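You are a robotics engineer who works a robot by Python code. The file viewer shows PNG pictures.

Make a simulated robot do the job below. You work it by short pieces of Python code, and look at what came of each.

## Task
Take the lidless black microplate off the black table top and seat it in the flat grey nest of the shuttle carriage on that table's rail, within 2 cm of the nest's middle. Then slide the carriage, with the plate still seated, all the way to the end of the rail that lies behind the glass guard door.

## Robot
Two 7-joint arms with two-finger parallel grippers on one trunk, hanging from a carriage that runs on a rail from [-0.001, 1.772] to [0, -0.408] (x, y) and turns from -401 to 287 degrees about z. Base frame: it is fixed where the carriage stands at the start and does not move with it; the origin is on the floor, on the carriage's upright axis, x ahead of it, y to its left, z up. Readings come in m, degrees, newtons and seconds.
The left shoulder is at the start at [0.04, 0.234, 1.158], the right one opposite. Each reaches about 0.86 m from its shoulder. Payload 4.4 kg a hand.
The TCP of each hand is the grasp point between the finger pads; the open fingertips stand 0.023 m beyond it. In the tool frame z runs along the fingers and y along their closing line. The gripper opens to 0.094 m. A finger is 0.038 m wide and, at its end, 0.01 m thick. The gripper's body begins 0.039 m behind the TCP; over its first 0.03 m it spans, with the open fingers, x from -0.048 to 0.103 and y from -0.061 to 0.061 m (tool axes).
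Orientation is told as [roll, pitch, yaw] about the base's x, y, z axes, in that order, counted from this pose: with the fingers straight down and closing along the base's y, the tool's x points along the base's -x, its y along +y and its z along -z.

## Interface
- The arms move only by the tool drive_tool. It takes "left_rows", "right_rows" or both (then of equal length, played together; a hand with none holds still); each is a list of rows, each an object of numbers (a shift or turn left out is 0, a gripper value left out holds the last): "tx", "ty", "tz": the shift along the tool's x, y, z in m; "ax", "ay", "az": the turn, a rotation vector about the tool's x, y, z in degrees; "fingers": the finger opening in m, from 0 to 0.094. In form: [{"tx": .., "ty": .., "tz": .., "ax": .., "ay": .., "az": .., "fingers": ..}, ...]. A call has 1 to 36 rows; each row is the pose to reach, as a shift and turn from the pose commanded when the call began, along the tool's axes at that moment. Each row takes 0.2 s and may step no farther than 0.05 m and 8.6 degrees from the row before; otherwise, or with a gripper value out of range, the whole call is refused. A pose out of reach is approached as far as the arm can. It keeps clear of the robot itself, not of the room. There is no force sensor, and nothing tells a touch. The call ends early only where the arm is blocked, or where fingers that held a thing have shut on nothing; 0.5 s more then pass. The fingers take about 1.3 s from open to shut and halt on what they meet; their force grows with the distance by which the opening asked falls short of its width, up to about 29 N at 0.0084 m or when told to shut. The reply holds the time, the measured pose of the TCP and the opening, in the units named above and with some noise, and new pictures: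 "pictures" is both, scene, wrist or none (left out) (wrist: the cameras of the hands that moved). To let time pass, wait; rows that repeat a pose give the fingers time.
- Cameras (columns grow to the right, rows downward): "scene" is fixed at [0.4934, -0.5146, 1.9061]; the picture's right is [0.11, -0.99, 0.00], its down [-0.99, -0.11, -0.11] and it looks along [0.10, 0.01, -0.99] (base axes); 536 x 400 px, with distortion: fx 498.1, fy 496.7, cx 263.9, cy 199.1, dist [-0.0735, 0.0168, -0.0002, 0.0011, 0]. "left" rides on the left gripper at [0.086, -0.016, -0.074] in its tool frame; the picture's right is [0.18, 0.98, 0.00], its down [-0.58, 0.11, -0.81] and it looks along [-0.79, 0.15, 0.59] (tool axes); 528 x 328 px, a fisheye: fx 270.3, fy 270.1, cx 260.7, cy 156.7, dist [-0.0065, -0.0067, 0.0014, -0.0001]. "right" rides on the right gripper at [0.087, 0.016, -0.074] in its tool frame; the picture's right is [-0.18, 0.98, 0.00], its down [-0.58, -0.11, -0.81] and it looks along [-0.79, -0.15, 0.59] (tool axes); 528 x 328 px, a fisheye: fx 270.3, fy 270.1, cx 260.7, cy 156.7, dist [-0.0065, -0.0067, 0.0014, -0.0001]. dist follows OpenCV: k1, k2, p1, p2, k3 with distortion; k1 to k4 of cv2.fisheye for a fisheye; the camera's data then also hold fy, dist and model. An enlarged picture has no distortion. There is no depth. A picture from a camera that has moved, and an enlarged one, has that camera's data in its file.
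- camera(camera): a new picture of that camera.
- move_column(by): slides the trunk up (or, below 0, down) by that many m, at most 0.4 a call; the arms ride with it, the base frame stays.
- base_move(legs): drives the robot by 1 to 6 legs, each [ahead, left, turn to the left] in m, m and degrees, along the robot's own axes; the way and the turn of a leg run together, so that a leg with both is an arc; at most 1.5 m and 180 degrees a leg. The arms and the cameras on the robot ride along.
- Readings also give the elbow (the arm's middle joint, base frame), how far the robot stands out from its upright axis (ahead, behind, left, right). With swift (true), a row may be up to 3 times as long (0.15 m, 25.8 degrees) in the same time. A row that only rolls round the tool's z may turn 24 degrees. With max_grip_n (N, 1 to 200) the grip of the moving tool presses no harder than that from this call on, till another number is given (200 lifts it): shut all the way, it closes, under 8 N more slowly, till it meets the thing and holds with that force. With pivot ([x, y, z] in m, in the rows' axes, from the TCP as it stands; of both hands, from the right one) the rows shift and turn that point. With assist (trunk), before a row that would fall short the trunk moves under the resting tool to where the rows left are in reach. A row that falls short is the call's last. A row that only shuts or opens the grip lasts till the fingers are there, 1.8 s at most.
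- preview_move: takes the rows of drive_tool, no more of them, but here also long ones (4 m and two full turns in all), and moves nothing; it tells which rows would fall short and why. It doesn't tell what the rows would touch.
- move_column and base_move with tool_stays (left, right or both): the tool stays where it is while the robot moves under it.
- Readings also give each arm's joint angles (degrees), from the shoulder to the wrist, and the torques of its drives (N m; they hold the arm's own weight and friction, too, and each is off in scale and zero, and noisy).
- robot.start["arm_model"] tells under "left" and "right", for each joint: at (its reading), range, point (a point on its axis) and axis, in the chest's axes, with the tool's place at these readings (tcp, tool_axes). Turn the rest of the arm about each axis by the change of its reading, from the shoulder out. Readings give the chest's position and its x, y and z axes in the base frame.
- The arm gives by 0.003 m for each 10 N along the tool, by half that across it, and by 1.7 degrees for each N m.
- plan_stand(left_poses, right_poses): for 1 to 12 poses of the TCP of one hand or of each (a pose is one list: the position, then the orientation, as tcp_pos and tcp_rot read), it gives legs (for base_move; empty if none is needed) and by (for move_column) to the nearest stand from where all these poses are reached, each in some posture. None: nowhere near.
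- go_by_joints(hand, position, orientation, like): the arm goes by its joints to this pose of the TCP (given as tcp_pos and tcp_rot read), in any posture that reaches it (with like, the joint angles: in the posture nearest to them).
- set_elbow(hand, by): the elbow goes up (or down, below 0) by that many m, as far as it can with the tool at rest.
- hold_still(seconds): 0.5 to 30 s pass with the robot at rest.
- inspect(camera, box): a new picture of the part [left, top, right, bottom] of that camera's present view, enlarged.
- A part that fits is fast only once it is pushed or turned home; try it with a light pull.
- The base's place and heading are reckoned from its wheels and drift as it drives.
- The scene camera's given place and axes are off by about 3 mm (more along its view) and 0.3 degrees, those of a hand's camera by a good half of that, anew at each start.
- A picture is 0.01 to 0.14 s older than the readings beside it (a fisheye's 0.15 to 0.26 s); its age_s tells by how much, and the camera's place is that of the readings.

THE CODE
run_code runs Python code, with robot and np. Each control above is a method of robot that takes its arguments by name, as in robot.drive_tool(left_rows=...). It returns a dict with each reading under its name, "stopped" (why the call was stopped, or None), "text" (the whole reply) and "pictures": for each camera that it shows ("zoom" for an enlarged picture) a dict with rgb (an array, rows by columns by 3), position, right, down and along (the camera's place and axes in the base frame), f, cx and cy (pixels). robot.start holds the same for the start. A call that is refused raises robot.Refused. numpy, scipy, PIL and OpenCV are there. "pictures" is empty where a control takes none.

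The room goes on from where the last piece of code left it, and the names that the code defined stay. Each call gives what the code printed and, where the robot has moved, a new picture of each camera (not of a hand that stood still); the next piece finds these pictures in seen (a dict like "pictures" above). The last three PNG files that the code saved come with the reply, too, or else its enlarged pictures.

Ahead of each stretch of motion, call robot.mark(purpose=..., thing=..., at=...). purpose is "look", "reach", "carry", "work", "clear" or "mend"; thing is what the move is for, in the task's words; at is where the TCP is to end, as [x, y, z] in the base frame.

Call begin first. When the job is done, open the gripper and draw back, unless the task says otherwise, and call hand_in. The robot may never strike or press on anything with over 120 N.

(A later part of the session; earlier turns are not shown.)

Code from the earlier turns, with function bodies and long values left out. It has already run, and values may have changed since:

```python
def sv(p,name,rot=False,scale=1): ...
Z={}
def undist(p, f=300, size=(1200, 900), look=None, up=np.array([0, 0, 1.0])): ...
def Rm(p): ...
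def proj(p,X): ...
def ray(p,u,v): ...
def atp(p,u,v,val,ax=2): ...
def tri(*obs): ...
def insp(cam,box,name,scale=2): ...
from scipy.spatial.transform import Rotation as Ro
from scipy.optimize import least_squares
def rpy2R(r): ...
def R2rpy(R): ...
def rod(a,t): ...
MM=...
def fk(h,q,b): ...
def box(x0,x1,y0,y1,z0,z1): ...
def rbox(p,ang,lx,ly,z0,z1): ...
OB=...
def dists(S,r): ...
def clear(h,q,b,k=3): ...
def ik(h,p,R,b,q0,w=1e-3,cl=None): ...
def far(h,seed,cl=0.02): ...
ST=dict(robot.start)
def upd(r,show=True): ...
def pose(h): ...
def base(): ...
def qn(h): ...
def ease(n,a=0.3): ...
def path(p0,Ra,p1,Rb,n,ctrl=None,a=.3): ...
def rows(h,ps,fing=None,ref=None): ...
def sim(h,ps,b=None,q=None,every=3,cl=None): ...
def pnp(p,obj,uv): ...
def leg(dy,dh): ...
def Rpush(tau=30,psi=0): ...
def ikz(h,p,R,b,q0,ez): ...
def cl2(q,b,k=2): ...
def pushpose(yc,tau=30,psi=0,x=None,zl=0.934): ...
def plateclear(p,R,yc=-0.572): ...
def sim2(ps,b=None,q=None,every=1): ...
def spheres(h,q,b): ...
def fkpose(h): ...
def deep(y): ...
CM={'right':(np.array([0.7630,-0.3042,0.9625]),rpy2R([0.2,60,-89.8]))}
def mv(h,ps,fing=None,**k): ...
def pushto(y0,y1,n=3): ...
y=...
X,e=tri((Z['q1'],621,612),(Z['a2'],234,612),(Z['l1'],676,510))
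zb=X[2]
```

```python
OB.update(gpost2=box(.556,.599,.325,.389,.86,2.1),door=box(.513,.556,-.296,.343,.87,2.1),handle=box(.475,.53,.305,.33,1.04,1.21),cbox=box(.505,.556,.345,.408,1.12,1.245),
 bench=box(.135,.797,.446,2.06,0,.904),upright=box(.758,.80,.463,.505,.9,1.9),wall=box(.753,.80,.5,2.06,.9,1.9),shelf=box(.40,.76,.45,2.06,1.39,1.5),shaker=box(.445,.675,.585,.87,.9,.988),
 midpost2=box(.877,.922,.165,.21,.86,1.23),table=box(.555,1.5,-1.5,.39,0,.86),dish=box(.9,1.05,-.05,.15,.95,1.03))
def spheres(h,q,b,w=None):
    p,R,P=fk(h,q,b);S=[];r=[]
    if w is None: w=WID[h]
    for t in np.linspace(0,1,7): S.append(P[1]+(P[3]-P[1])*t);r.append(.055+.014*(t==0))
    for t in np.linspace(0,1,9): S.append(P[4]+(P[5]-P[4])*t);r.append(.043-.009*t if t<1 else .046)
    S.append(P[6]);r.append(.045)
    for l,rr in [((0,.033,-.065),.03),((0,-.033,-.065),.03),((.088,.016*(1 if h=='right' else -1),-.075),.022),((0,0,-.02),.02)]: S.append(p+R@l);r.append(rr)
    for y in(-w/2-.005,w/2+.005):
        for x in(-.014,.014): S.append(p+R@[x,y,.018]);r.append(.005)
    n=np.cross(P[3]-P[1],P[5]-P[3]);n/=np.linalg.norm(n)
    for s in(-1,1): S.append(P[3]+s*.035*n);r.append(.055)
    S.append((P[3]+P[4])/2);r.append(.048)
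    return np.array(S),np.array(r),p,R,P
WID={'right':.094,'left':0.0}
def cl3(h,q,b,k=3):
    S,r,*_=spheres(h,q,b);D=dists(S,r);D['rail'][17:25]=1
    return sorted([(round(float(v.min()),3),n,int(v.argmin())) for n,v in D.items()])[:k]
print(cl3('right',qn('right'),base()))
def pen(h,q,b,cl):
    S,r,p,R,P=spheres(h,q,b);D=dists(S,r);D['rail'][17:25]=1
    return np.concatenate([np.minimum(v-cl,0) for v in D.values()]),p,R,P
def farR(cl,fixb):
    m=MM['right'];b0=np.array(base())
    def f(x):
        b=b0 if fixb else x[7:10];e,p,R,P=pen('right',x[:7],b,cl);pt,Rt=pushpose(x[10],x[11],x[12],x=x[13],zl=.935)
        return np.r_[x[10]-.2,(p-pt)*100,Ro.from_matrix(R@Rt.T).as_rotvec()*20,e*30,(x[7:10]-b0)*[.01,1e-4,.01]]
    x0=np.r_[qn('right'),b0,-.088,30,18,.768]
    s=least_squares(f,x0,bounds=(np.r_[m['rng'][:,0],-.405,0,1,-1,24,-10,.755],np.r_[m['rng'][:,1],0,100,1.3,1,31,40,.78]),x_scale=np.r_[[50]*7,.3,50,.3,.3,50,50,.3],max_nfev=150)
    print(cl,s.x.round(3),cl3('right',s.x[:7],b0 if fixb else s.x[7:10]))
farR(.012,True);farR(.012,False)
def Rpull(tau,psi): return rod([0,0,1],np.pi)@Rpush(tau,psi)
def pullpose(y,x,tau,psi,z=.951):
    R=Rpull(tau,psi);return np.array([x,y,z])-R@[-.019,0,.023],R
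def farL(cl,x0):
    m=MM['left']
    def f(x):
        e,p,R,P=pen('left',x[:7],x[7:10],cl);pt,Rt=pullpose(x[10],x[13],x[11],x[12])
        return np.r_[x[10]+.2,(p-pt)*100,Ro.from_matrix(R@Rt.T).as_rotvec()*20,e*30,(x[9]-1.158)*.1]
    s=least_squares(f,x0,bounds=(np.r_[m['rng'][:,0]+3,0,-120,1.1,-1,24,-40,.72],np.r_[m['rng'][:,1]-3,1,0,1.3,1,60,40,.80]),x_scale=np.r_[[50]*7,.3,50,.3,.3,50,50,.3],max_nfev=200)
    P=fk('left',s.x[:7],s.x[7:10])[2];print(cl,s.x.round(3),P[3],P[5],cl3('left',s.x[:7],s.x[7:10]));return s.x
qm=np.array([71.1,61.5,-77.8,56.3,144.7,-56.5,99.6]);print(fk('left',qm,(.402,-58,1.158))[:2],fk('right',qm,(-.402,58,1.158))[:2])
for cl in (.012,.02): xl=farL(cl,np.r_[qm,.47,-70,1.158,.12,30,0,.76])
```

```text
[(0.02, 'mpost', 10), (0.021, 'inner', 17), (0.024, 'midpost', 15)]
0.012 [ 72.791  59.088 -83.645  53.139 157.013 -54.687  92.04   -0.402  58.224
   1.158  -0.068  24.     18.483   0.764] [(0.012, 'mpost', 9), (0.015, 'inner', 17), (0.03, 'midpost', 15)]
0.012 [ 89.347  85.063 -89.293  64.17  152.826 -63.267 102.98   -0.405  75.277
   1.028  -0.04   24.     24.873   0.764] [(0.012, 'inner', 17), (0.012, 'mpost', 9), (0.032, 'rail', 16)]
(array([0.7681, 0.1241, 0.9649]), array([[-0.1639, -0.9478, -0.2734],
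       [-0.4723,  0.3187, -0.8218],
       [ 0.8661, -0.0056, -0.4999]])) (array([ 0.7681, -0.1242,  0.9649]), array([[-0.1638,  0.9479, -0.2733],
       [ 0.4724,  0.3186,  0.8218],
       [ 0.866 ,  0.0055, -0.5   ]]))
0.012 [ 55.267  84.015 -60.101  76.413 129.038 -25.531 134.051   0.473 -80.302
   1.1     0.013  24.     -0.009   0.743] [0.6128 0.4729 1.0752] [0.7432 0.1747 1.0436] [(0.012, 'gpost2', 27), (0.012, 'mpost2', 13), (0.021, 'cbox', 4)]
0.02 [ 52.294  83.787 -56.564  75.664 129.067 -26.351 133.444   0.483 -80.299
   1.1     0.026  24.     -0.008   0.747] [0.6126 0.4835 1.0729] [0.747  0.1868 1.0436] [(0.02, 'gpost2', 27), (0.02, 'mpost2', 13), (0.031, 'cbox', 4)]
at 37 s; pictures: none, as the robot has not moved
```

```python
def sim3(h,ps,b=None,q=None,every=1):
    b=base() if b is None else b;q=qn(h) if q is None else q;w=1
    for i,(p,R) in enumerate(ps):
        q,e=ik(h,p,R,b,q);c=cl3(h,q,b);w=min(w,c[0][0])
        if every and (i%every==0 or i==len(ps)-1): print(i,p,q.round(),round(e,4),fk(h,q,b)[2][3],c)
    return q,w
def simb(h,b0,b1,q,pz,n=6):
    for t in np.linspace(0,1,n+1)[1:]:
        b=tuple(np.array(b0)+(np.array(b1)-np.array(b0))*t);q,e=ik(h,*pz,b,q)
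    print('base',np.round(b,3),q.round(),fk(h,q,b)[2][3],cl3(h,q,b));return q
def deep2(y): return pushpose(y,np.interp(y,[-.088,-.07],[30,24]),np.interp(y,[-.088,-.07,-.045],[18.6,19,23]),zl=.9345,x=np.interp(y,[-.088,-.07],[.768,.763]))
for hd,zz in [(76,1.158),(76,1.08),(80,1.08)]:
    b0=base();b1=(b0[0],b0[1],zz);b2=(b0[0],hd,zz)
    q=simb('right',b0,b1,qn('right'),CM['right']);q=simb('right',b1,b2,q,CM['right'])
    sim3('right',[deep2(y) for y in(-.079,-.07,-.06,-.05,-.045,-.04)],b2,q)
```

```text
base [-0.402 58.224  1.158] [ 71.  61. -78.  56. 145. -57. 100.] [ 0.591  -0.4873  1.0966] [(0.018, 'inner', 17), (0.019, 'mpost', 10), (0.024, 'midpost', 15)]
base [-0.402 76.     1.158] [ 75.  90. -96.  70. 164. -50.  89.] [ 0.607  -0.4849  1.1477] [(0.019, 'inner', 17), (0.024, 'midpost', 15), (0.024, 'mpost', 10)]
0 [ 0.7655 -0.1121  0.9619] [ -7.  88. -11.  69. 164. -51.  88.] 0.0001 [ 0.6066 -0.4833  1.1335] [(0.017, 'inner', 17), (0.022, 'mpost', 10), (0.026, 'midpost', 15)]
1 [ 0.763  -0.104   0.9612] [ -3.  84. -11.  68. 162. -51.  89.] 0.0 [ 0.605  -0.4824  1.1142] [(0.015, 'inner', 17), (0.02, 'mpost', 10), (0.029, 'midpost', 15)]
2 [ 0.763  -0.0953  0.9612] [  6.  81. -15.  66. 154. -55.  92.] 0.0 [ 0.6038 -0.4737  1.0961] [(0.014, 'mpost', 9), (0.015, 'inner', 17), (0.031, 'midpost', 15)]
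3 [ 0.763  -0.0866  0.9612] [ 12.  79. -17.  64. 149. -58.  94.] 0.0 [ 0.6028 -0.4626  1.0829] [(0.008, 'mpost', 9), (0.014, 'inner', 17), (0.032, 'rail', 16)]
4 [ 0.763  -0.0822  0.9612] [ 15.  77. -18.  63. 147. -59.  95.] 0.0 [ 0.6023 -0.4564  1.0774] [(0.006, 'mpost', 9), (0.013, 'inner', 17), (0.032, 'rail', 16)]
5 [ 0.763  -0.0772  0.9612] [ 17.  77. -19.  62. 146. -60.  96.] 0.0 [ 0.6019 -0.4518  1.0738] [(0.003, 'mpost', 9), (0.013, 'inner', 17), (0.032, 'rail', 16)]
base [-0.402 58.224  1.08 ] [ 80.  63. -79.  59. 140. -60. 109.] [ 0.5949 -0.4966  1.0509] [(0.018, 'inner', 17), (0.023, 'mpost', 10), (0.024, 'midpost', 15)]
base [-0.402 76.     1.08 ] [ 73.  93. -81.  73. 151. -55. 104.] [ 0.6039 -0.5015  1.0822] [(0.018, 'inner', 17), (0.024, 'midpost', 15), (0.027, 'mpost', 10)]
0 [ 0.7655 -0.1121  0.9619] [ 73.  93. -82.  73. 156. -53. 100.] 0.0 [ 0.6047 -0.4976  1.0803] [(0.017, 'inner', 17), (0.025, 'mpost', 10), (0.026, 'midpost', 15)]
1 [ 0.763  -0.104   0.9612] [ 73.  92. -83.  72. 161. -52.  97.] 0.0 [ 0.6056 -0.4931  1.0784] [(0.015, 'inner', 17), (0.022, 'mpost', 10), (0.029, 'midpost', 15)]
2 [ 0.763  -0.0953  0.9612] [ 73.  90. -83.  70. 160. -54.  96.] 0.0 [ 0.6076 -0.482   1.0753] [(0.015, 'inner', 17), (0.018, 'mpost', 9), (0.031, 'midpost', 15)]
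3 [ 0.763  -0.0866  0.9612] [ 74.  88. -82.  68. 160. -57.  96.] 0.0 [ 0.6093 -0.4705  1.0723] [(0.013, 'mpost', 9), (0.014, 'inner', 17), (0.032, 'rail', 16)]
4 [ 0.763  -0.0822  0.9612] [ 74.  87. -82.  67. 159. -58.  96.] 0.0 [ 0.61   -0.4646  1.0708] [(0.012, 'mpost', 9), (0.013, 'inner', 17), (0.032, 'rail', 16)]
5 [ 0.763  -0.0772  0.9612] [ 74.  87. -82.  66. 159. -58.  96.] 0.0 [ 0.6105 -0.4602  1.0697] [(0.01, 'mpost', 9), (0.013, 'inner', 17), (0.032, 'rail', 16)]
base [-0.402 58.224  1.08 ] [ 80.  63. -79.  59. 140. -60. 109.] [ 0.5949 -0.4966  1.0509] [(0.018, 'inner', 17), (0.023, 'mpost', 10), (0.024, 'midpost', 15)]
base [-0.402 80.     1.08 ] [ 73. 100. -84.  75. 155. -54. 101.] [ 0.6013 -0.4976  1.0922] [(0.018, 'inner', 17), (0.024, 'midpost', 15), (0.025, 'mpost', 10)]
0 [ 0.7655 -0.1121  0.9619] [ 74.  99. -86.  74. 159. -53.  98.] 0.0 [ 0.6023 -0.4937  1.0896] [(0.017, 'inner', 17), (0.023, 'mpost', 10), (0.026, 'midpost', 15)]
1 [ 0.763  -0.104   0.9612] [ 75.  98. -87.  74. 164. -52.  94.] 0.0 [ 0.6035 -0.4893  1.0871] [(0.015, 'inner', 17), (0.02, 'mpost', 10), (0.029, 'midpost', 15)]
2 [ 0.763  -0.0953  0.9612] [ 75.  96. -87.  72. 163. -54.  94.] 0.0 [ 0.6059 -0.4786  1.0843] [(0.015, 'inner', 17), (0.017, 'mpost', 9), (0.031, 'midpost', 15)]
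3 [ 0.763  -0.0866  0.9612] [ 75.  95. -87.  70. 163. -56.  94.] 0.0 [ 0.608  -0.4675  1.0815] [(0.012, 'mpost', 9), (0.014, 'inner', 17), (0.032, 'rail', 16)]
4 [ 0.763  -0.0822  0.9612] [ 76.  94. -87.  69. 163. -57.  94.] 0.0 [ 0.6089 -0.4618  1.0801] [(0.01, 'mpost', 9), (0.013, 'inner', 17), (0.032, 'rail', 16)]
5 [ 0.763  -0.0772  0.9612] [ 76.  93. -86.  68. 162. -57.  94.] 0.0 [ 0.6096 -0.4576  1.0791] [(0.009, 'mpost', 9), (0.013, 'inner', 17), (0.032, 'rail', 16)]
at 37 s; pictures: none, as the robot has not moved
```

```python
from scipy.interpolate import PchipInterpolator as PC
def wpose(wx,wy,wz,tau,psi):
    R=Rpull(tau,psi);return np.array([wx,wy,wz])+R[:,2]*.162,R
def wpath(K,n,a=.2):
    K=np.array(K,float);d=np.r_[0,np.cumsum(np.linalg.norm(np.diff(K*[1,1,1,.002,.002],axis=0),axis=1))];f=PC(d/d[-1],K)
    return [wpose(*f(s)) for s in ease(n,a)]
K1=[[.484,.572,1.10,35,50],[.575,.55,1.10,35,40],[.64,.49,1.10,35,29],[.68,.422,1.095,35,22]]
K2=[K1[-1],[.72,.34,1.08,31,12],[.748,.26,1.06,24,3],[.75,.195,1.04,17,0]]
zT=1.08
S1=(0.25,-15,zT);S2=(0.44,-70,zT)
for nm,qs in [('A',[80,60,-80,100,110,-30,150.]),('B',[80,60,-80,100,-80,30,-20.])]:
    q,e=ikz('left',*wpose(*K1[0]),S1,np.array(qs),1.13);print(nm,q.round(),e,cl3('left',q,S1))
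    q,w=sim3('left',wpath(K1,10),S1,q,3);print(w)
    q=simb('left',S1,S2,q,wpose(*K1[-1]))
    q,w=sim3('left',wpath(K2,12),S2,q,2);print(w)
    p,R=wpose(*K2[-1]);print('tip',p+R@[-.019,0,.023])
    pl=[pullpose(y,np.interp(y,[.02,.12,.2,.3],[.752,.755,.75,.745]),np.interp(y,[.02,.12,.3],[17,24,36]),np.interp(y,[.02,.1,.2,.3],[0,2,17,31])) for y in np.linspace(.02,.31,15)]
    q,w=sim3('left',pl,S2,q,2);print(w)
```

```text
A [ 145.   82. -147.  115.  104.  -29.  172.] 0.033135567944300726 [(0.029, 'shaker', 18), (0.075, 'bench', 21), (0.082, 'gpost2', 24)]
0 [0.5933 0.485  1.0071] [ 144.   80. -147.  114.  105.  -28.  172.] 0.0291 [0.262  0.8008 1.132 ] [(0.031, 'shaker', 18), (0.076, 'bench', 21), (0.08, 'gpost2', 24)]
3 [0.663  0.446  1.0071] [ 130.   65. -139.  103.  118.  -21.  163.] 0.0 [0.33   0.7471 1.175 ] [(0.047, 'gpost2', 17), (0.063, 'shaker', 16), (0.068, 'upright', 19)]
6 [0.7093 0.3622 1.0069] [ 112.   54. -120.   88.  135.  -29.  141.] 0.0 [0.3972 0.6824 1.1552] [(0.027, 'gpost2', 17), (0.028, 'upright', 18), (0.055, 'wall', 18)]
9 [0.7297 0.299  1.0021] [ 105.   45. -113.   78.  139.  -33.  135.] 0.0 [0.4318 0.6293 1.1434] [(0.041, 'gpost2', 15), (0.042, 'upright', 15), (0.061, 'cbox', 12)]
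0.022
base [  0.44 -70.     1.08] [ 38. 120. -60. 111. 122. -12. 163.] [0.5221 0.6806 1.2178] [(0.041, 'gpost2', 15), (0.042, 'upright', 15), (0.061, 'wall', 15)]
0 [0.7311 0.2936 1.0017] [ 38. 119. -59. 110. 122. -12. 163.] 0.0 [0.5257 0.6781 1.2138] [(0.042, 'gpost2', 15), (0.042, 'upright', 15), (0.063, 'wall', 15)]
2 [0.741  0.251  0.9991] [ 38. 111. -54. 105. 121. -17. 159.] 0.0 [0.5519 0.6565 1.1793] [(0.048, 'upright', 13), (0.054, 'mpost2', 17), (0.055, 'gpost2', 13)]
4 [0.7497 0.1981 0.9963] [ 39. 101. -49.  97. 119. -23. 155.] 0.0 [0.5785 0.6237 1.1308] [(0.014, 'mpost2', 17), (0.041, 'upright', 11), (0.048, 'wall', 10)]
6 [0.7561 0.1442 0.9947] [ 43.  90. -45.  89. 119. -29. 147.] 0.0 [0.5967 0.5808 1.0785] [(0.001, 'shaker', 26), (0.007, 'mpost2', 17), (0.037, 'upright', 9)]
8 [0.7537 0.0902 0.9936] [ 47.  80. -43.  82. 118. -32. 142.] 0.0 [0.6039 0.5329 1.0373] [(0.003, 'shaker', 26), (0.011, 'mpost2', 17), (0.044, 'bench', 26)]
10 [0.7503 0.0458 0.9927] [ 50.  72. -41.  76. 117. -32. 137.] 0.0 [0.6032 0.4908 1.0108] [(0.018, 'bench', 26), (0.022, 'gpost2', 27), (0.023, 'mpost2', 15)]
11 [0.75   0.0401 0.9926] [ 50.  71. -41.  76. 117. -32. 137.] 0.0 [0.6027 0.4851 1.0078] [(0.015, 'bench', 26), (0.017, 'gpost2', 27), (0.023, 'mpost2', 15)]
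-0.011
tip [0.75   0.0236 0.9677]
0 [0.752  0.0364 0.9759] [ 49.  70. -41.  74. 118. -32. 134.] 0.0 [0.601  0.4804 0.9994] [(0.007, 'bench', 26), (0.012, 'gpost2', 27), (0.023, 'mpost2', 13)]
2 [0.753  0.0766 0.9767] [ 45.  77. -41.  80. 121. -30. 136.] 0.0 [0.6032 0.5208 1.0219] [(0.013, 'shaker', 26), (0.017, 'mpost2', 17), (0.028, 'bench', 26)]
4 [0.7539 0.1167 0.9774] [ 40.  84. -42.  85. 125. -28. 137.] 0.0 [0.601  0.558  1.0516] [(-0.016, 'shaker', 26), (0.007, 'mpost2', 17), (0.04, 'upright', 8)]
6 [0.7516 0.1567 0.9781] [ 37.  93. -45.  93. 122. -20. 147.] 0.0 [0.5925 0.5944 1.0936] [(-0.001, 'mpost2', 17), (0.016, 'shaker', 26), (0.041, 'upright', 10)]
8 [0.748  0.1965 0.9786] [ 30. 103. -45. 100. 118. -13. 159.] 0.0 [0.578  0.6195 1.1437] [(0.009, 'mpost2', 17), (0.048, 'upright', 11), (0.051, 'gpost2', 12)]
10 [0.7451 0.2364 0.9792] [ 22. 113. -47. 105. 118.  -4. 167.] 0.0 [0.5583 0.6279 1.2022] [(0.038, 'mpost2', 17), (0.045, 'gpost2', 13), (0.057, 'upright', 12)]
12 [0.7428 0.2762 0.9796] [ 17. 121. -51. 109. 122.   2. 171.] 0.0 [0.5365 0.6272 1.2496] [(0.038, 'gpost2', 15), (0.055, 'upright', 15), (0.059, 'shelf', 25)]
14 [0.7412 0.3164 0.9799] [ 20. 126. -57. 112. 124.   3. 172.] 0.0 [0.5174 0.639  1.2707] [(0.039, 'gpost2', 15), (0.04, 'shelf', 25), (0.045, 'upright', 15)]
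-0.016
B [ 146.   81. -147.  121. -102.   32.   21.] 4.720514034506588e-06 [(0.038, 'shaker', 18), (0.074, 'gpost2', 24), (0.076, 'bench', 23)]
0 [0.5933 0.485  1.0071] [ 145.   80. -147.  120. -100.   30.   19.] 0.0 [0.2619 0.8005 1.1341] [(0.039, 'shaker', 18), (0.073, 'gpost2', 24), (0.076, 'bench', 23)]
3 [0.663  0.446  1.0071] [ 126.   67. -133.  103.  -67.   24.  -14.] 0.0 [0.3298 0.7518 1.1602] [(0.047, 'gpost2', 17), (0.063, 'shaker', 16), (0.068, 'upright', 19)]
6 [0.7093 0.3622 1.0069] [ 109.   55. -116.   88.  -49.   30.  -36.] 0.0 [0.3975 0.685  1.1461] [(0.027, 'gpost2', 17), (0.028, 'upright', 18), (0.055, 'wall', 18)]
9 [0.7297 0.299  1.0021] [ 103.   45. -110.   78.  -45.   34.  -43.] 0.0 [0.4322 0.6315 1.1352] [(0.041, 'gpost2', 15), (0.042, 'upright', 15), (0.059, 'shaker', 26)]
0.022
base [  0.44 -70.     1.08] [ 125.  115. -108.  111.  -98.   53.   -1.] [0.5316 0.6967 0.9978] [(-0.078, 'shaker', 26), (0.006, 'bench', 26), (0.041, 'gpost2', 15)]
0 [0.7311 0.2936 1.0017] [ 125.  114. -109.  110.  -97.   52.   -1.] 0.0 [0.5347 0.6933 1.0001] [(-0.076, 'shaker', 26), (0.008, 'bench', 26), (0.042, 'gpost2', 15)]
2 [0.741  0.251  0.9991] [ 126.  108. -114.  105.  -92.   46.   -6.] 0.0 [0.5566 0.6653 1.0191] [(-0.058, 'shaker', 26), (0.026, 'bench', 26), (0.046, 'upright', 13)]
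4 [0.7497 0.1981 0.9963] [ 127.   99. -121.   97.  -82.   38.  -15.] 0.0 [0.5793 0.627  1.0468] [(-0.031, 'shaker', 26), (0.014, 'mpost2', 17), (0.04, 'upright', 11)]
6 [0.7561 0.1442 0.9947] [ 124.   90. -126.   89.  -60.   29.  -33.] 0.0 [0.5967 0.5808 1.0793] [(0.001, 'shaker', 26), (0.007, 'mpost2', 17), (0.037, 'upright', 9)]
8 [0.7537 0.0902 0.9936] [ 113.   82. -121.   82.  -35.   23.  -55.] 0.0 [0.6062 0.5314 1.0968] [(0.011, 'mpost2', 17), (0.033, 'shaker', 26), (0.045, 'upright', 7)]
10 [0.7503 0.0458 0.9927] [ 101.   76. -111.   76.  -20.   21.  -70.] 0.0 [0.6095 0.4912 1.0917] [(0.023, 'mpost2', 15), (0.025, 'gpost2', 27), (0.032, 'cbox', 5)]
11 [0.75   0.0401 0.9926] [  99.   75. -109.   76.  -18.   21.  -71.] 0.0 [0.6096 0.486  1.0902] [(0.021, 'gpost2', 27), (0.023, 'mpost2', 15), (0.029, 'cbox', 5)]
-0.076
tip [0.75   0.0236 0.9677]
0 [0.752  0.0364 0.9759] [  95.   74. -106.   74.  -15.   21.  -76.] 0.0 [0.6097 0.4797 1.0824] [(0.017, 'gpost2', 27), (0.025, 'mpost2', 13), (0.027, 'cbox', 5)]
2 [0.753  0.0766 0.9767] [ 102.   80. -113.   80.  -25.   21.  -66.] 0.0 [0.608  0.5179 1.088 ] [(0.017, 'mpost2', 17), (0.034, 'shaker', 26), (0.04, 'rail', 16)]
4 [0.7539 0.1167 0.9774] [ 108.   86. -116.   85.  -40.   23.  -53.] 0.0 [0.6025 0.5556 1.0842] [(0.007, 'mpost2', 17), (0.011, 'shaker', 26), (0.04, 'upright', 8)]
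6 [0.7516 0.1567 0.9781] [ 109.   93. -113.   93.  -66.   24.  -28.] 0.0 [0.5919 0.5966 1.0722] [(-0.006, 'shaker', 26), (-0.001, 'mpost2', 17), (0.041, 'upright', 10)]
8 [0.748  0.1965 0.9786] [ 108.   99. -109.  100.  -86.   28.   -8.] 0.0 [0.578  0.6327 1.0616] [(-0.016, 'shaker', 26), (0.009, 'mpost2', 17), (0.047, 'upright', 11)]
10 [0.7451 0.2364 0.9792] [ 108.  104. -106.  105.  -97.   33.    4.] 0.0 [0.5619 0.664  1.0526] [(-0.025, 'shaker', 26), (0.038, 'mpost2', 17), (0.048, 'gpost2', 13)]
12 [0.7428 0.2762 0.9796] [ 107.  110. -103.  109. -103.   39.   11.] 0.0 [0.5443 0.6916 1.0449] [(-0.033, 'shaker', 26), (0.038, 'gpost2', 15), (0.051, 'bench', 26)]
14 [0.7412 0.3164 0.9799] [ 106.  115. -100.  112. -105.   44.   13.] 0.0 [0.5244 0.7173 1.0383] [(-0.039, 'shaker', 26), (0.039, 'gpost2', 15), (0.045, 'bench', 26)]
-0.039
at 37 s; pictures: none, as the robot has not moved
```

```python
K1=[[.484,.572,1.11,35,50],[.575,.55,1.11,35,42],[.64,.49,1.11,35,31],[.68,.422,1.105,35,26]]
K2=[K1[-1],[.725,.345,1.09,31,20],[.762,.27,1.065,24,4],[.762,.20,1.04,16,0]]
def pullp(y,z=.951): return pullpose(y,np.interp(y,[.02,.08,.16,.23,.31],[.762,.772,.785,.78,.765]),np.interp(y,[.02,.12,.31],[16,26,45]),np.interp(y,[.02,.1,.2,.31],[0,4,20,34]),z)
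def trial(zT,ez,qs,S1h=-10,S1y=.25,S2y=.44,S2h=-70,ev=0):
    S1=(S1y,S1h,zT);S2=(S2y,S2h,zT)
    q,e=ikz('left',*wpose(*K1[0]),S1,np.array(qs),ez);print('zT',zT,'ez',ez,q.round(),round(e,4),cl3('left',q,S1))
    q,w1=sim3('left',wpath(K1,10),S1,q,ev)
    q=simb('left',S1,S2,q,wpose(*K1[-1]))
    q,w2=sim3('left',wpath(K2,12),S2,q,ev);print('  deep',q.round(),fk('left',q,S2)[2][3],cl3('left',q,S2))
    q,w3=sim3('left',[pullp(y) for y in np.linspace(.025,.31,15)],S2,q,ev);print('  end',q.round(),fk('left',q,S2)[2][3],w1,w2,w3)
qB=[80,60,-80,100,-80,30,-20.]
for zT,ez in [(1.12,1.11),(1.158,1.12),(1.158,1.15)]: trial(zT,ez,qB)
```

```text
zT 1.12 ez 1.11 [  83.   77.  -84.  118. -107.   37.   19.] 0.0 [(0.047, 'shaker', 18), (0.074, 'gpost2', 24), (0.079, 'cbox', 17)]
base [  0.44 -70.     1.12] [ 79. 113. -86. 111. -96.  28.   9.] [0.5316 0.7107 1.1437] [(0.041, 'gpost2', 15), (0.042, 'upright', 15), (0.061, 'wall', 15)]
  deep [ 71.  74. -78.  72. -26.  24. -72.] [0.6079 0.4851 1.0833] [(0.022, 'gpost2', 27), (0.028, 'cbox', 5), (0.035, 'mpost2', 15)]
  end [  72.  109.  -82.  106. -100.   36.   19.] [0.5456 0.6898 1.1538] 0.009 0.022 0.018
zT 1.158 ez 1.12 [  67.   76.  -72.  118. -112.   35.   19.] 0.0 [(0.047, 'shaker', 18), (0.074, 'gpost2', 24), (0.079, 'cbox', 17)]
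base [  0.44  -70.      1.158] [  63.  112.  -82.  110. -100.   16.   15.] [0.5381 0.6966 1.2116] [(0.041, 'gpost2', 15), (0.042, 'upright', 15), (0.06, 'wall', 13)]
  deep [ 60.  72. -68.  70. -24.  24. -77.] [0.6048 0.4809 1.0971] [(0.017, 'gpost2', 27), (0.019, 'cbox', 5), (0.035, 'mpost2', 15)]
  end [  58.  108.  -79.  105. -104.   26.   24.] [0.5521 0.6758 1.2099] 0.01 0.017 0.012
zT 1.158 ez 1.15 [  88.   76.  -95.  118. -113.   30.   23.] 0.0 [(0.047, 'shaker', 18), (0.074, 'gpost2', 24), (0.079, 'cbox', 17)]
base [  0.44  -70.      1.158] [  82.  112.  -94.  110. -101.   24.   11.] [0.5348 0.7074 1.1708] [(0.041, 'gpost2', 15), (0.042, 'upright', 15), (0.06, 'wall', 13)]
  deep [ 69.  73. -81.  70. -13.  23. -85.] [0.6069 0.4786 1.1125] [(0.016, 'cbox', 5), (0.017, 'gpost2', 27), (0.035, 'mpost2', 15)]
  end [  74.  108.  -90.  105. -105.   31.   22.] [0.5497 0.685  1.1811] 0.024 0.016 0.011
at 37 s; pictures: none, as the robot has not moved
```

```python
def deep2(y): return pushpose(y,np.interp(y,[-.088,-.07],[30,24]),np.interp(y,[-.088,-.07,-.045],[18.6,19.5,24]),zl=.9345,x=np.interp(y,[-.088,-.07],[.768,.763]))
for hd,zz in [(70,1.115),(74,1.11)]:
    b0=base();b1=(b0[0],b0[1],zz);b2=(b0[0],hd,zz)
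    q=simb('right',b0,b1,qn('right'),CM['right']);q=simb('right',b1,b2,q,CM['right'])
    q,w=sim3('right',[deep2(y) for y in(-.079,-.07,-.06,-.05,-.045)],b2,q)
    out=[deep2(y) for y in(-.06,-.075)]+[deep(y) for y in np.linspace(-.09,-.39,13)]
    q,w=sim3('right',out,b2,q,2)
```

```text
base [-0.402 58.224  1.115] [ 76.  63. -79.  58. 142. -58. 105.] [ 0.5936 -0.4939  1.0719] [(0.018, 'inner', 17), (0.021, 'mpost', 10), (0.024, 'midpost', 15)]
base [-0.402 70.     1.115] [ 69.  83. -78.  69. 150. -54. 102.] [ 0.6049 -0.5003  1.0939] [(0.018, 'inner', 17), (0.024, 'midpost', 15), (0.027, 'mpost', 10)]
0 [ 0.7655 -0.1123  0.9619] [ 68.  82. -78.  68. 154. -53.  98.] 0.0 [ 0.6054 -0.4956  1.0903] [(0.017, 'inner', 17), (0.025, 'midpost', 15), (0.025, 'mpost', 10)]
1 [ 0.763  -0.1044  0.9612] [ 67.  81. -77.  67. 158. -53.  95.] 0.0 [ 0.6058 -0.4904  1.0864] [(0.015, 'inner', 17), (0.022, 'mpost', 10), (0.028, 'midpost', 15)]
2 [ 0.763  -0.0959  0.9612] [ 67.  79. -77.  64. 158. -55.  95.] 0.0 [ 0.6068 -0.4782  1.0828] [(0.014, 'inner', 17), (0.017, 'mpost', 9), (0.029, 'midpost', 15)]
3 [ 0.763  -0.0873  0.9612] [ 68.  77. -77.  62. 157. -58.  94.] 0.0 [ 0.6074 -0.4654  1.0795] [(0.012, 'mpost', 9), (0.013, 'inner', 17), (0.032, 'rail', 16)]
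4 [ 0.763  -0.083   0.9612] [ 69.  76. -77.  60. 157. -59.  94.] 0.0 [ 0.6076 -0.4587  1.0779] [(0.01, 'mpost', 9), (0.013, 'inner', 17), (0.032, 'rail', 16)]
0 [ 0.763  -0.0959  0.9612] [ 68.  79. -77.  64. 158. -55.  95.] 0.0 [ 0.6068 -0.4782  1.0829] [(0.014, 'inner', 17), (0.017, 'mpost', 9), (0.029, 'midpost', 15)]
2 [ 0.768  -0.1216  0.963 ] [ 69.  83. -78.  69. 150. -53. 102.] 0.0 [ 0.6046 -0.5023  1.0943] [(0.019, 'inner', 17), (0.023, 'midpost', 15), (0.028, 'mpost', 10)]
4 [ 0.7675 -0.1678  0.963 ] [ 67.  91. -80.  77. 154. -48. 101.] 0.0 [ 0.5949 -0.5489  1.1103] [(0.021, 'inner', 17), (0.03, 'midpost', 15), (0.043, 'rail', 16)]
6 [ 0.7669 -0.213   0.963 ] [ 66.  98. -83.  83. 157. -43. 100.] 0.0 [ 0.5801 -0.5902  1.1274] [(0.025, 'inner', 17), (0.032, 'mpost', 18), (0.041, 'midpost', 17)]
8 [ 0.7664 -0.2581  0.963 ] [ 67. 105. -86.  88. 161. -39.  98.] 0.0 [ 0.5616 -0.6264  1.1423] [(0.025, 'inner', 23), (0.026, 'mpost', 18), (0.043, 'rail', 16)]
10 [ 0.766 -0.305  0.963] [ 69. 110. -90.  91. 164. -38.  95.] 0.0 [ 0.5415 -0.6573  1.1516] [(0.026, 'inner', 24), (0.028, 'mpost', 21), (0.043, 'rail', 16)]
12 [ 0.766 -0.355  0.963] [ 74. 115. -95.  90. 164. -43.  93.] 0.0 [ 0.5211 -0.6844  1.1497] [(0.028, 'mpost', 22), (0.043, 'rail', 16), (0.054, 'midpost', 24)]
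14 [ 0.766 -0.405  0.963] [ 77. 120. -98.  88. 164. -49.  90.] 0.0 [ 0.5011 -0.7068  1.1473] [(0.043, 'rail', 16), (0.06, 'mpost', 22), (0.076, 'midpost', 24)]
base [-0.402 58.224  1.11 ] [ 76.  63. -79.  58. 142. -58. 105.] [ 0.5938 -0.4945  1.069 ] [(0.018, 'inner', 17), (0.022, 'mpost', 10), (0.024, 'midpost', 15)]
base [-0.402 74.     1.11 ] [ 69.  89. -80.  71. 154. -53. 100.] [ 0.6053 -0.4987  1.1026] [(0.018, 'inner', 17), (0.024, 'midpost', 15), (0.027, 'mpost', 10)]
0 [ 0.7655 -0.1123  0.9619] [ 68.  89. -80.  71. 159. -52.  96.] 0.0 [ 0.6061 -0.4939  1.0999] [(0.017, 'inner', 17), (0.025, 'midpost', 15), (0.025, 'mpost', 10)]
1 [ 0.763  -0.1044  0.9612] [ 67.  88. -80.  70. 163. -52.  92.] 0.0 [ 0.6069 -0.4886  1.097 ] [(0.015, 'inner', 17), (0.022, 'mpost', 10), (0.028, 'midpost', 15)]
2 [ 0.763  -0.0959  0.9612] [ 68.  86. -80.  67. 162. -54.  92.] 0.0 [ 0.6085 -0.4771  1.0929] [(0.014, 'inner', 17), (0.018, 'mpost', 9), (0.029, 'midpost', 15)]
3 [ 0.763  -0.0873  0.9612] [ 68.  84. -80.  65. 161. -57.  92.] 0.0 [ 0.6097 -0.4651  1.089 ] [(0.013, 'inner', 17), (0.013, 'mpost', 9), (0.032, 'rail', 16)]
4 [ 0.763  -0.083   0.9612] [ 69.  83. -80.  63. 161. -58.  92.] 0.0 [ 0.6101 -0.4588  1.0871] [(0.011, 'mpost', 9), (0.013, 'inner', 17), (0.032, 'rail', 16)]
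0 [ 0.763  -0.0959  0.9612] [ 68.  86. -80.  67. 162. -54.  92.] 0.0 [ 0.6085 -0.4771  1.093 ] [(0.014, 'inner', 17), (0.018, 'mpost', 9), (0.029, 'midpost', 15)]
2 [ 0.768  -0.1216  0.963 ] [ 68.  90. -80.  72. 154. -53. 100.] 0.0 [ 0.605  -0.5006  1.1032] [(0.019, 'inner', 17), (0.023, 'midpost', 15), (0.027, 'mpost', 10)]
4 [ 0.7675 -0.1678  0.963 ] [ 67.  97. -82.  79. 158. -48.  98.] 0.0 [ 0.5934 -0.5447  1.1202] [(0.021, 'inner', 17), (0.03, 'midpost', 15), (0.043, 'rail', 16)]
6 [ 0.7669 -0.213   0.963 ] [ 67. 104. -86.  85. 161. -43.  97.] 0.0 [ 0.5771 -0.5844  1.1357] [(0.025, 'inner', 17), (0.032, 'mpost', 18), (0.041, 'midpost', 17)]
8 [ 0.7664 -0.2581  0.963 ] [ 69. 111. -90.  89. 164. -39.  96.] 0.0 [ 0.5573 -0.6198  1.1477] [(0.025, 'inner', 23), (0.026, 'mpost', 18), (0.043, 'rail', 16)]
10 [ 0.766 -0.305  0.963] [ 72. 116. -94.  92. 164. -40.  95.] 0.0 [ 0.5356 -0.6519  1.1497] [(0.026, 'inner', 24), (0.028, 'mpost', 21), (0.043, 'rail', 16)]
12 [ 0.766 -0.355  0.963] [ 76. 121. -97.  91. 164. -45.  92.] 0.0 [ 0.5149 -0.6775  1.1474] [(0.028, 'mpost', 22), (0.043, 'rail', 16), (0.054, 'midpost', 24)]
14 [ 0.766 -0.405  0.963] [ 78. 125. -99.  88. 164. -51.  90.] 0.0 [ 0.4951 -0.6983  1.1447] [(0.043, 'rail', 16), (0.06, 'mpost', 22), (0.076, 'midpost', 24)]
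at 37 s; pictures: none, as the robot has not moved
```

```python
robot.mark(purpose='work',thing='shuttle carriage',at=deep2(-.047)[0].tolist())
r=upd(robot.move_column(by=-0.043,tool_stays='right'),False);print(r['stopped'],r['right_tcp_pos'],r['right_tcp_rot'],r['right_joint angles'],cl3('right',qn('right'),base()))
if r['stopped'] is None:
    r=upd(robot.base_move(legs=[[0,0,12]],tool_stays='right'));print(cl3('right',qn('right'),base()))
insp('right',[100,0,430,200],'s1');insp('left',[150,40,400,200],'s2')
```

```text
None [0.7664, -0.1183, 0.9656] [0.5, 59.9, -70.6] [76.4, 63.0, -79.3, 58.6, 142.7, -58.0, 104.5] [(0.021, 'mpost', 10), (0.022, 'inner', 17), (0.024, 'midpost', 15)]
time_s: 40.8
left_tcp_pos: [0.1571, -0.0532, 1.1088]
left_tcp_rot: [-0.2, -29.8, 60.3]
left_width: 0.094
left_joint angles: [106.9, 14.4, -80.5, 124.1, 81.8, -97.1, 99.2]
left_joint torques: [16.79, -0.95, 7.33, -1.04, -0.45, -0.2, 0.25]
left_elbow: [-0.1465, 0.0711, 1.2292]
right_tcp_pos: [0.7663, -0.119, 0.9646]
right_tcp_rot: [0.1, 60.2, -71.1]
right_width: 0.094
right_joint angles: [67.3, 83.4, -75.7, 69.4, 149.7, -53.7, 101.8]
right_joint torques: [10.72, 9.79, 9.09, 0.1, 0.73, 0.11, 0.06]
right_elbow: [0.6025, -0.5019, 1.0907]
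trunk travel left (down, up): [-0.252, 0.518]
robot x, y, heading: [-0.0021, -0.4015, 70.1]
stands out: [0.583, 0.094, 0.368, 0.779]
chest position: [0.0002, -0.4, 1.1159]
chest axes: [[0.3388, 0.9409, 0.0001], [-0.9409, 0.3388, 0.0], [-0.0001, -0.0001, 1.0]]
[(0.022, 'inner', 17), (0.025, 'midpost', 15), (0.026, 'mpost', 10)]
s1 {'position': array([ 0.7875, -0.1341,  1.0754]), 'right': array([-0.9609, -0.2281,  0.1574]), 'down': array([-0.2137,  0.9715,  0.1029]), 'along': array([-0.1763,  0.0653, -0.9822]), 'f': 641.2, 'cx': 546.1, 'cy': 333.9, 'age_s': 0.156, 'rgb': (1056, 1056, 3)}
s2 {'position': array([ 0.1163, -0.1596,  1.1303]), 'right': array([ 0.9322, -0.3491,  0.096 ]), 'down': array([ 0.0469, -0.1467, -0.9881]), 'along': array([ 0.359 ,  0.9255, -0.1204]), 'f': 976.0, 'cx': 598.3, 'cy': 362.70000000000005, 'age_s': 0.215, 'rgb': (1056, 1056, 3)}
at 41 s; pictures: scene, left, s1.png, s2.png
```

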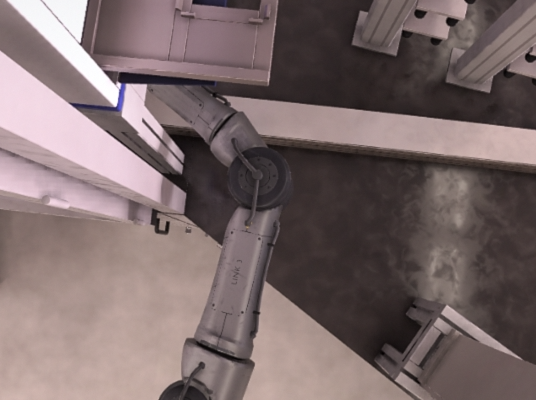

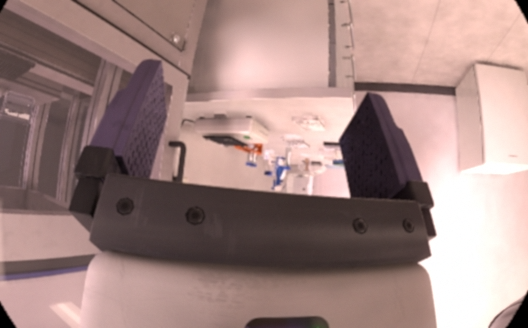

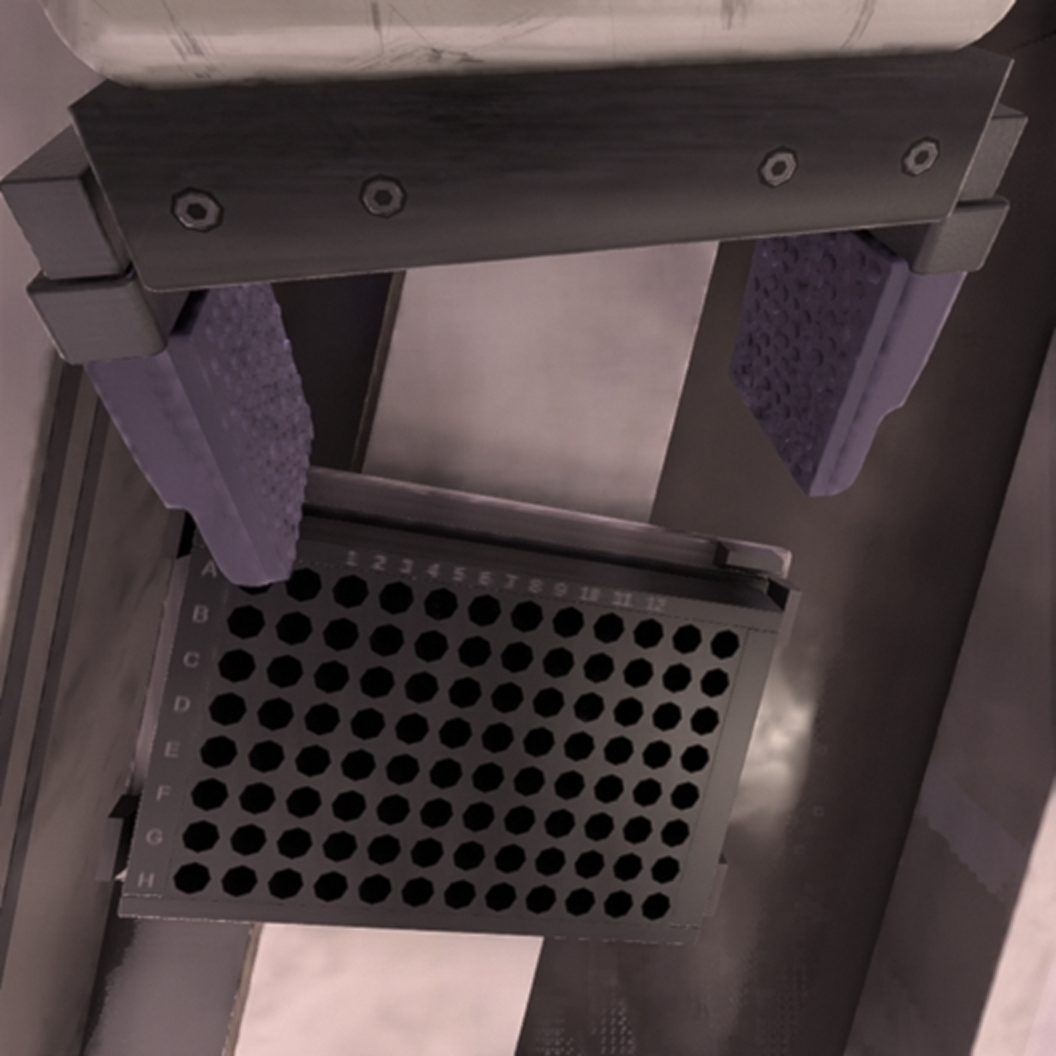

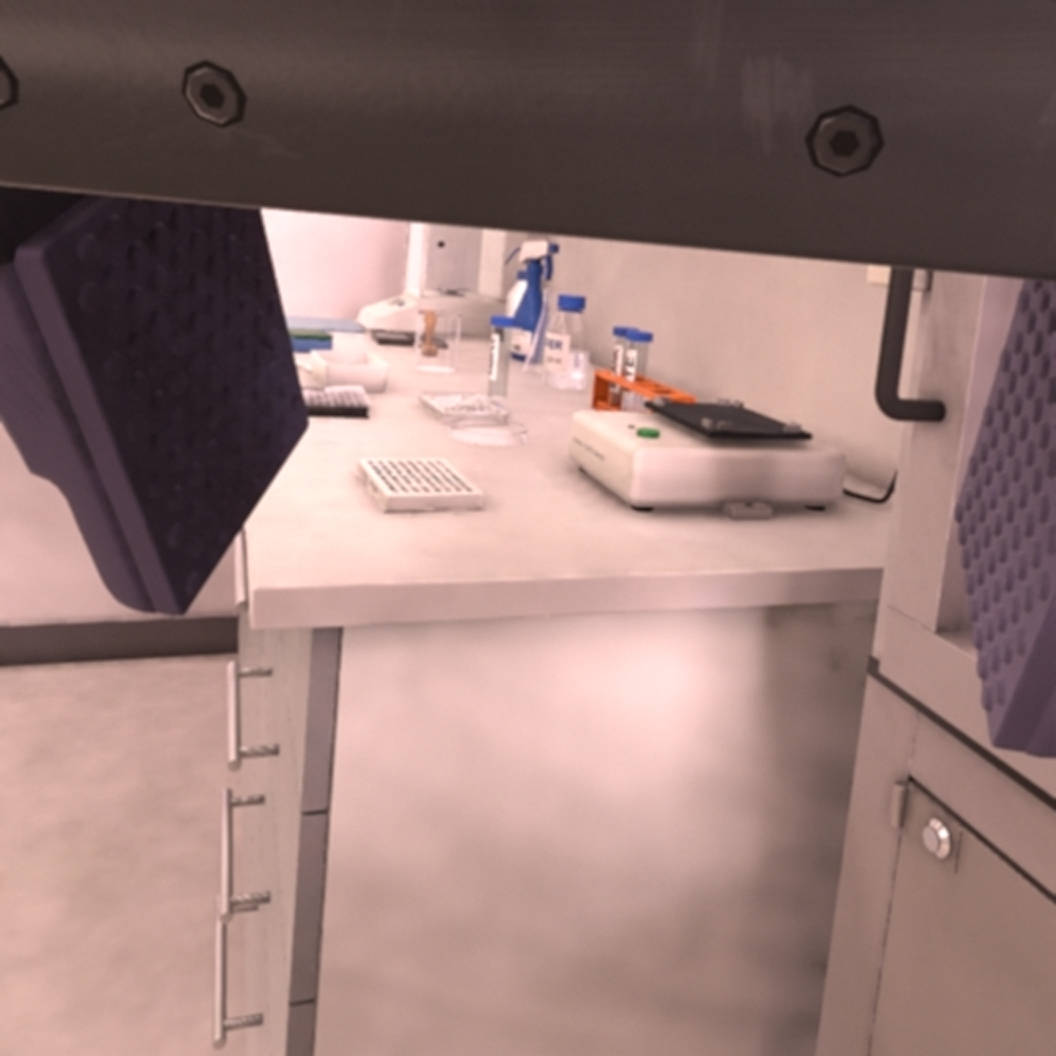

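```python
Z['bench']=Z['s2']
print([atp(Z['bench'],u,v,.903) for u,v in [(385,512),(485,507),(490,445),(497,412),(365,415),(600,420)]])
def push2(ys):
    r=mv('right',[deep2(y) for y in ys]);lag=CM['right'][0]-np.array(r['right_tcp_pos'])
    print(ys[-1],r['stopped'],'lag',lag,r['right_joint torques'],r['right_joint angles'],cl3('right',qn('right'),base()))
    return r['stopped'] is None and lag[1]<0.003 and abs(r['right_joint torques'][5])<0.9 and abs(r['right_joint torques'][3])<3.5
if push2([-.078,-.068]):
    q,w=sim3('right',[deep2(-.058),deep2(-.048)])
    if w>0.009: push2([-.058,-.048])
insp('right',[100,0,430,200],'t1');insp('scene',[100,60,280,240],'t3');insp('right',[0,0,528,328],'t2')
```

```text
[array([0.2425, 0.6014, 0.903 ]), array([0.3273, 0.6135, 0.903 ]), array([0.3915, 0.8497, 0.903 ]), array([0.4499, 1.0437, 0.903 ]), array([0.2769, 0.9996, 0.903 ]), array([0.5797, 1.0089, 0.903 ])]
-0.068 None lag [ 0.0023  0.0007 -0.0012] [12.15, 10.18, 9.26, 0.07, 0.63, 0.03, 0.1] [64.6, 81.4, -74.4, 67.7, 157.9, -53.0, 95.2] [(0.018, 'inner', 17), (0.021, 'mpost', 10), (0.03, 'midpost', 15)]
0 [ 0.763  -0.0942  0.9612] [ 65.  79. -74.  64. 157. -56.  95.] 0.0 [ 0.6067 -0.4756  1.0818] [(0.014, 'inner', 17), (0.016, 'mpost', 9), (0.03, 'midpost', 15)]
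1 [ 0.763  -0.0856  0.9612] [ 66.  77. -74.  61. 156. -59.  94.] 0.0 [ 0.6073 -0.4627  1.0782] [(0.011, 'mpost', 9), (0.013, 'inner', 17), (0.032, 'rail', 16)]
-0.048 None lag [ 0.002   0.001  -0.0016] [13.0, 8.93, 8.76, 0.95, 0.77, -0.14, 0.02] [66.3, 77.4, -73.8, 62.2, 155.7, -58.5, 94.8] [(0.011, 'mpost', 9), (0.016, 'inner', 17), (0.035, 'midpost', 15)]
t1 {'position': array([ 0.7887, -0.1095,  1.0726]), 'right': array([-0.9305, -0.3248,  0.1694]), 'down': array([-0.2898,  0.9355,  0.2019]), 'along': array([-0.224 ,  0.1388, -0.9646]), 'f': 641.2, 'cx': 546.1, 'cy': 333.9, 'age_s': 0.176, 'rgb': (1056, 1056, 3)}
t3 {'position': array([ 0.4934, -0.5146,  1.9061]), 'right': array([ 0.107 , -0.9943,  0.    ]), 'down': array([-0.9887, -0.1064, -0.1054]), 'along': array([ 0.1048,  0.0113, -0.9944]), 'f': 2155.6, 'cx': 861.5, 'cy': 612.3, 'age_s': 0.039, 'rgb': (792, 1072, 3)}
t2 {'position': array([ 0.7887, -0.1095,  1.0726]), 'right': array([-0.9305, -0.3248,  0.1694]), 'down': array([-0.2898,  0.9355,  0.2019]), 'along': array([-0.224 ,  0.1388, -0.9646]), 'f': 246.2, 'cx': 526.9, 'cy': 526.9, 'age_s': 0.176, 'rgb': (1056, 1056, 3)}
at 43 s; pictures: scene, right, t1.png, t3.png, t2.png
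```

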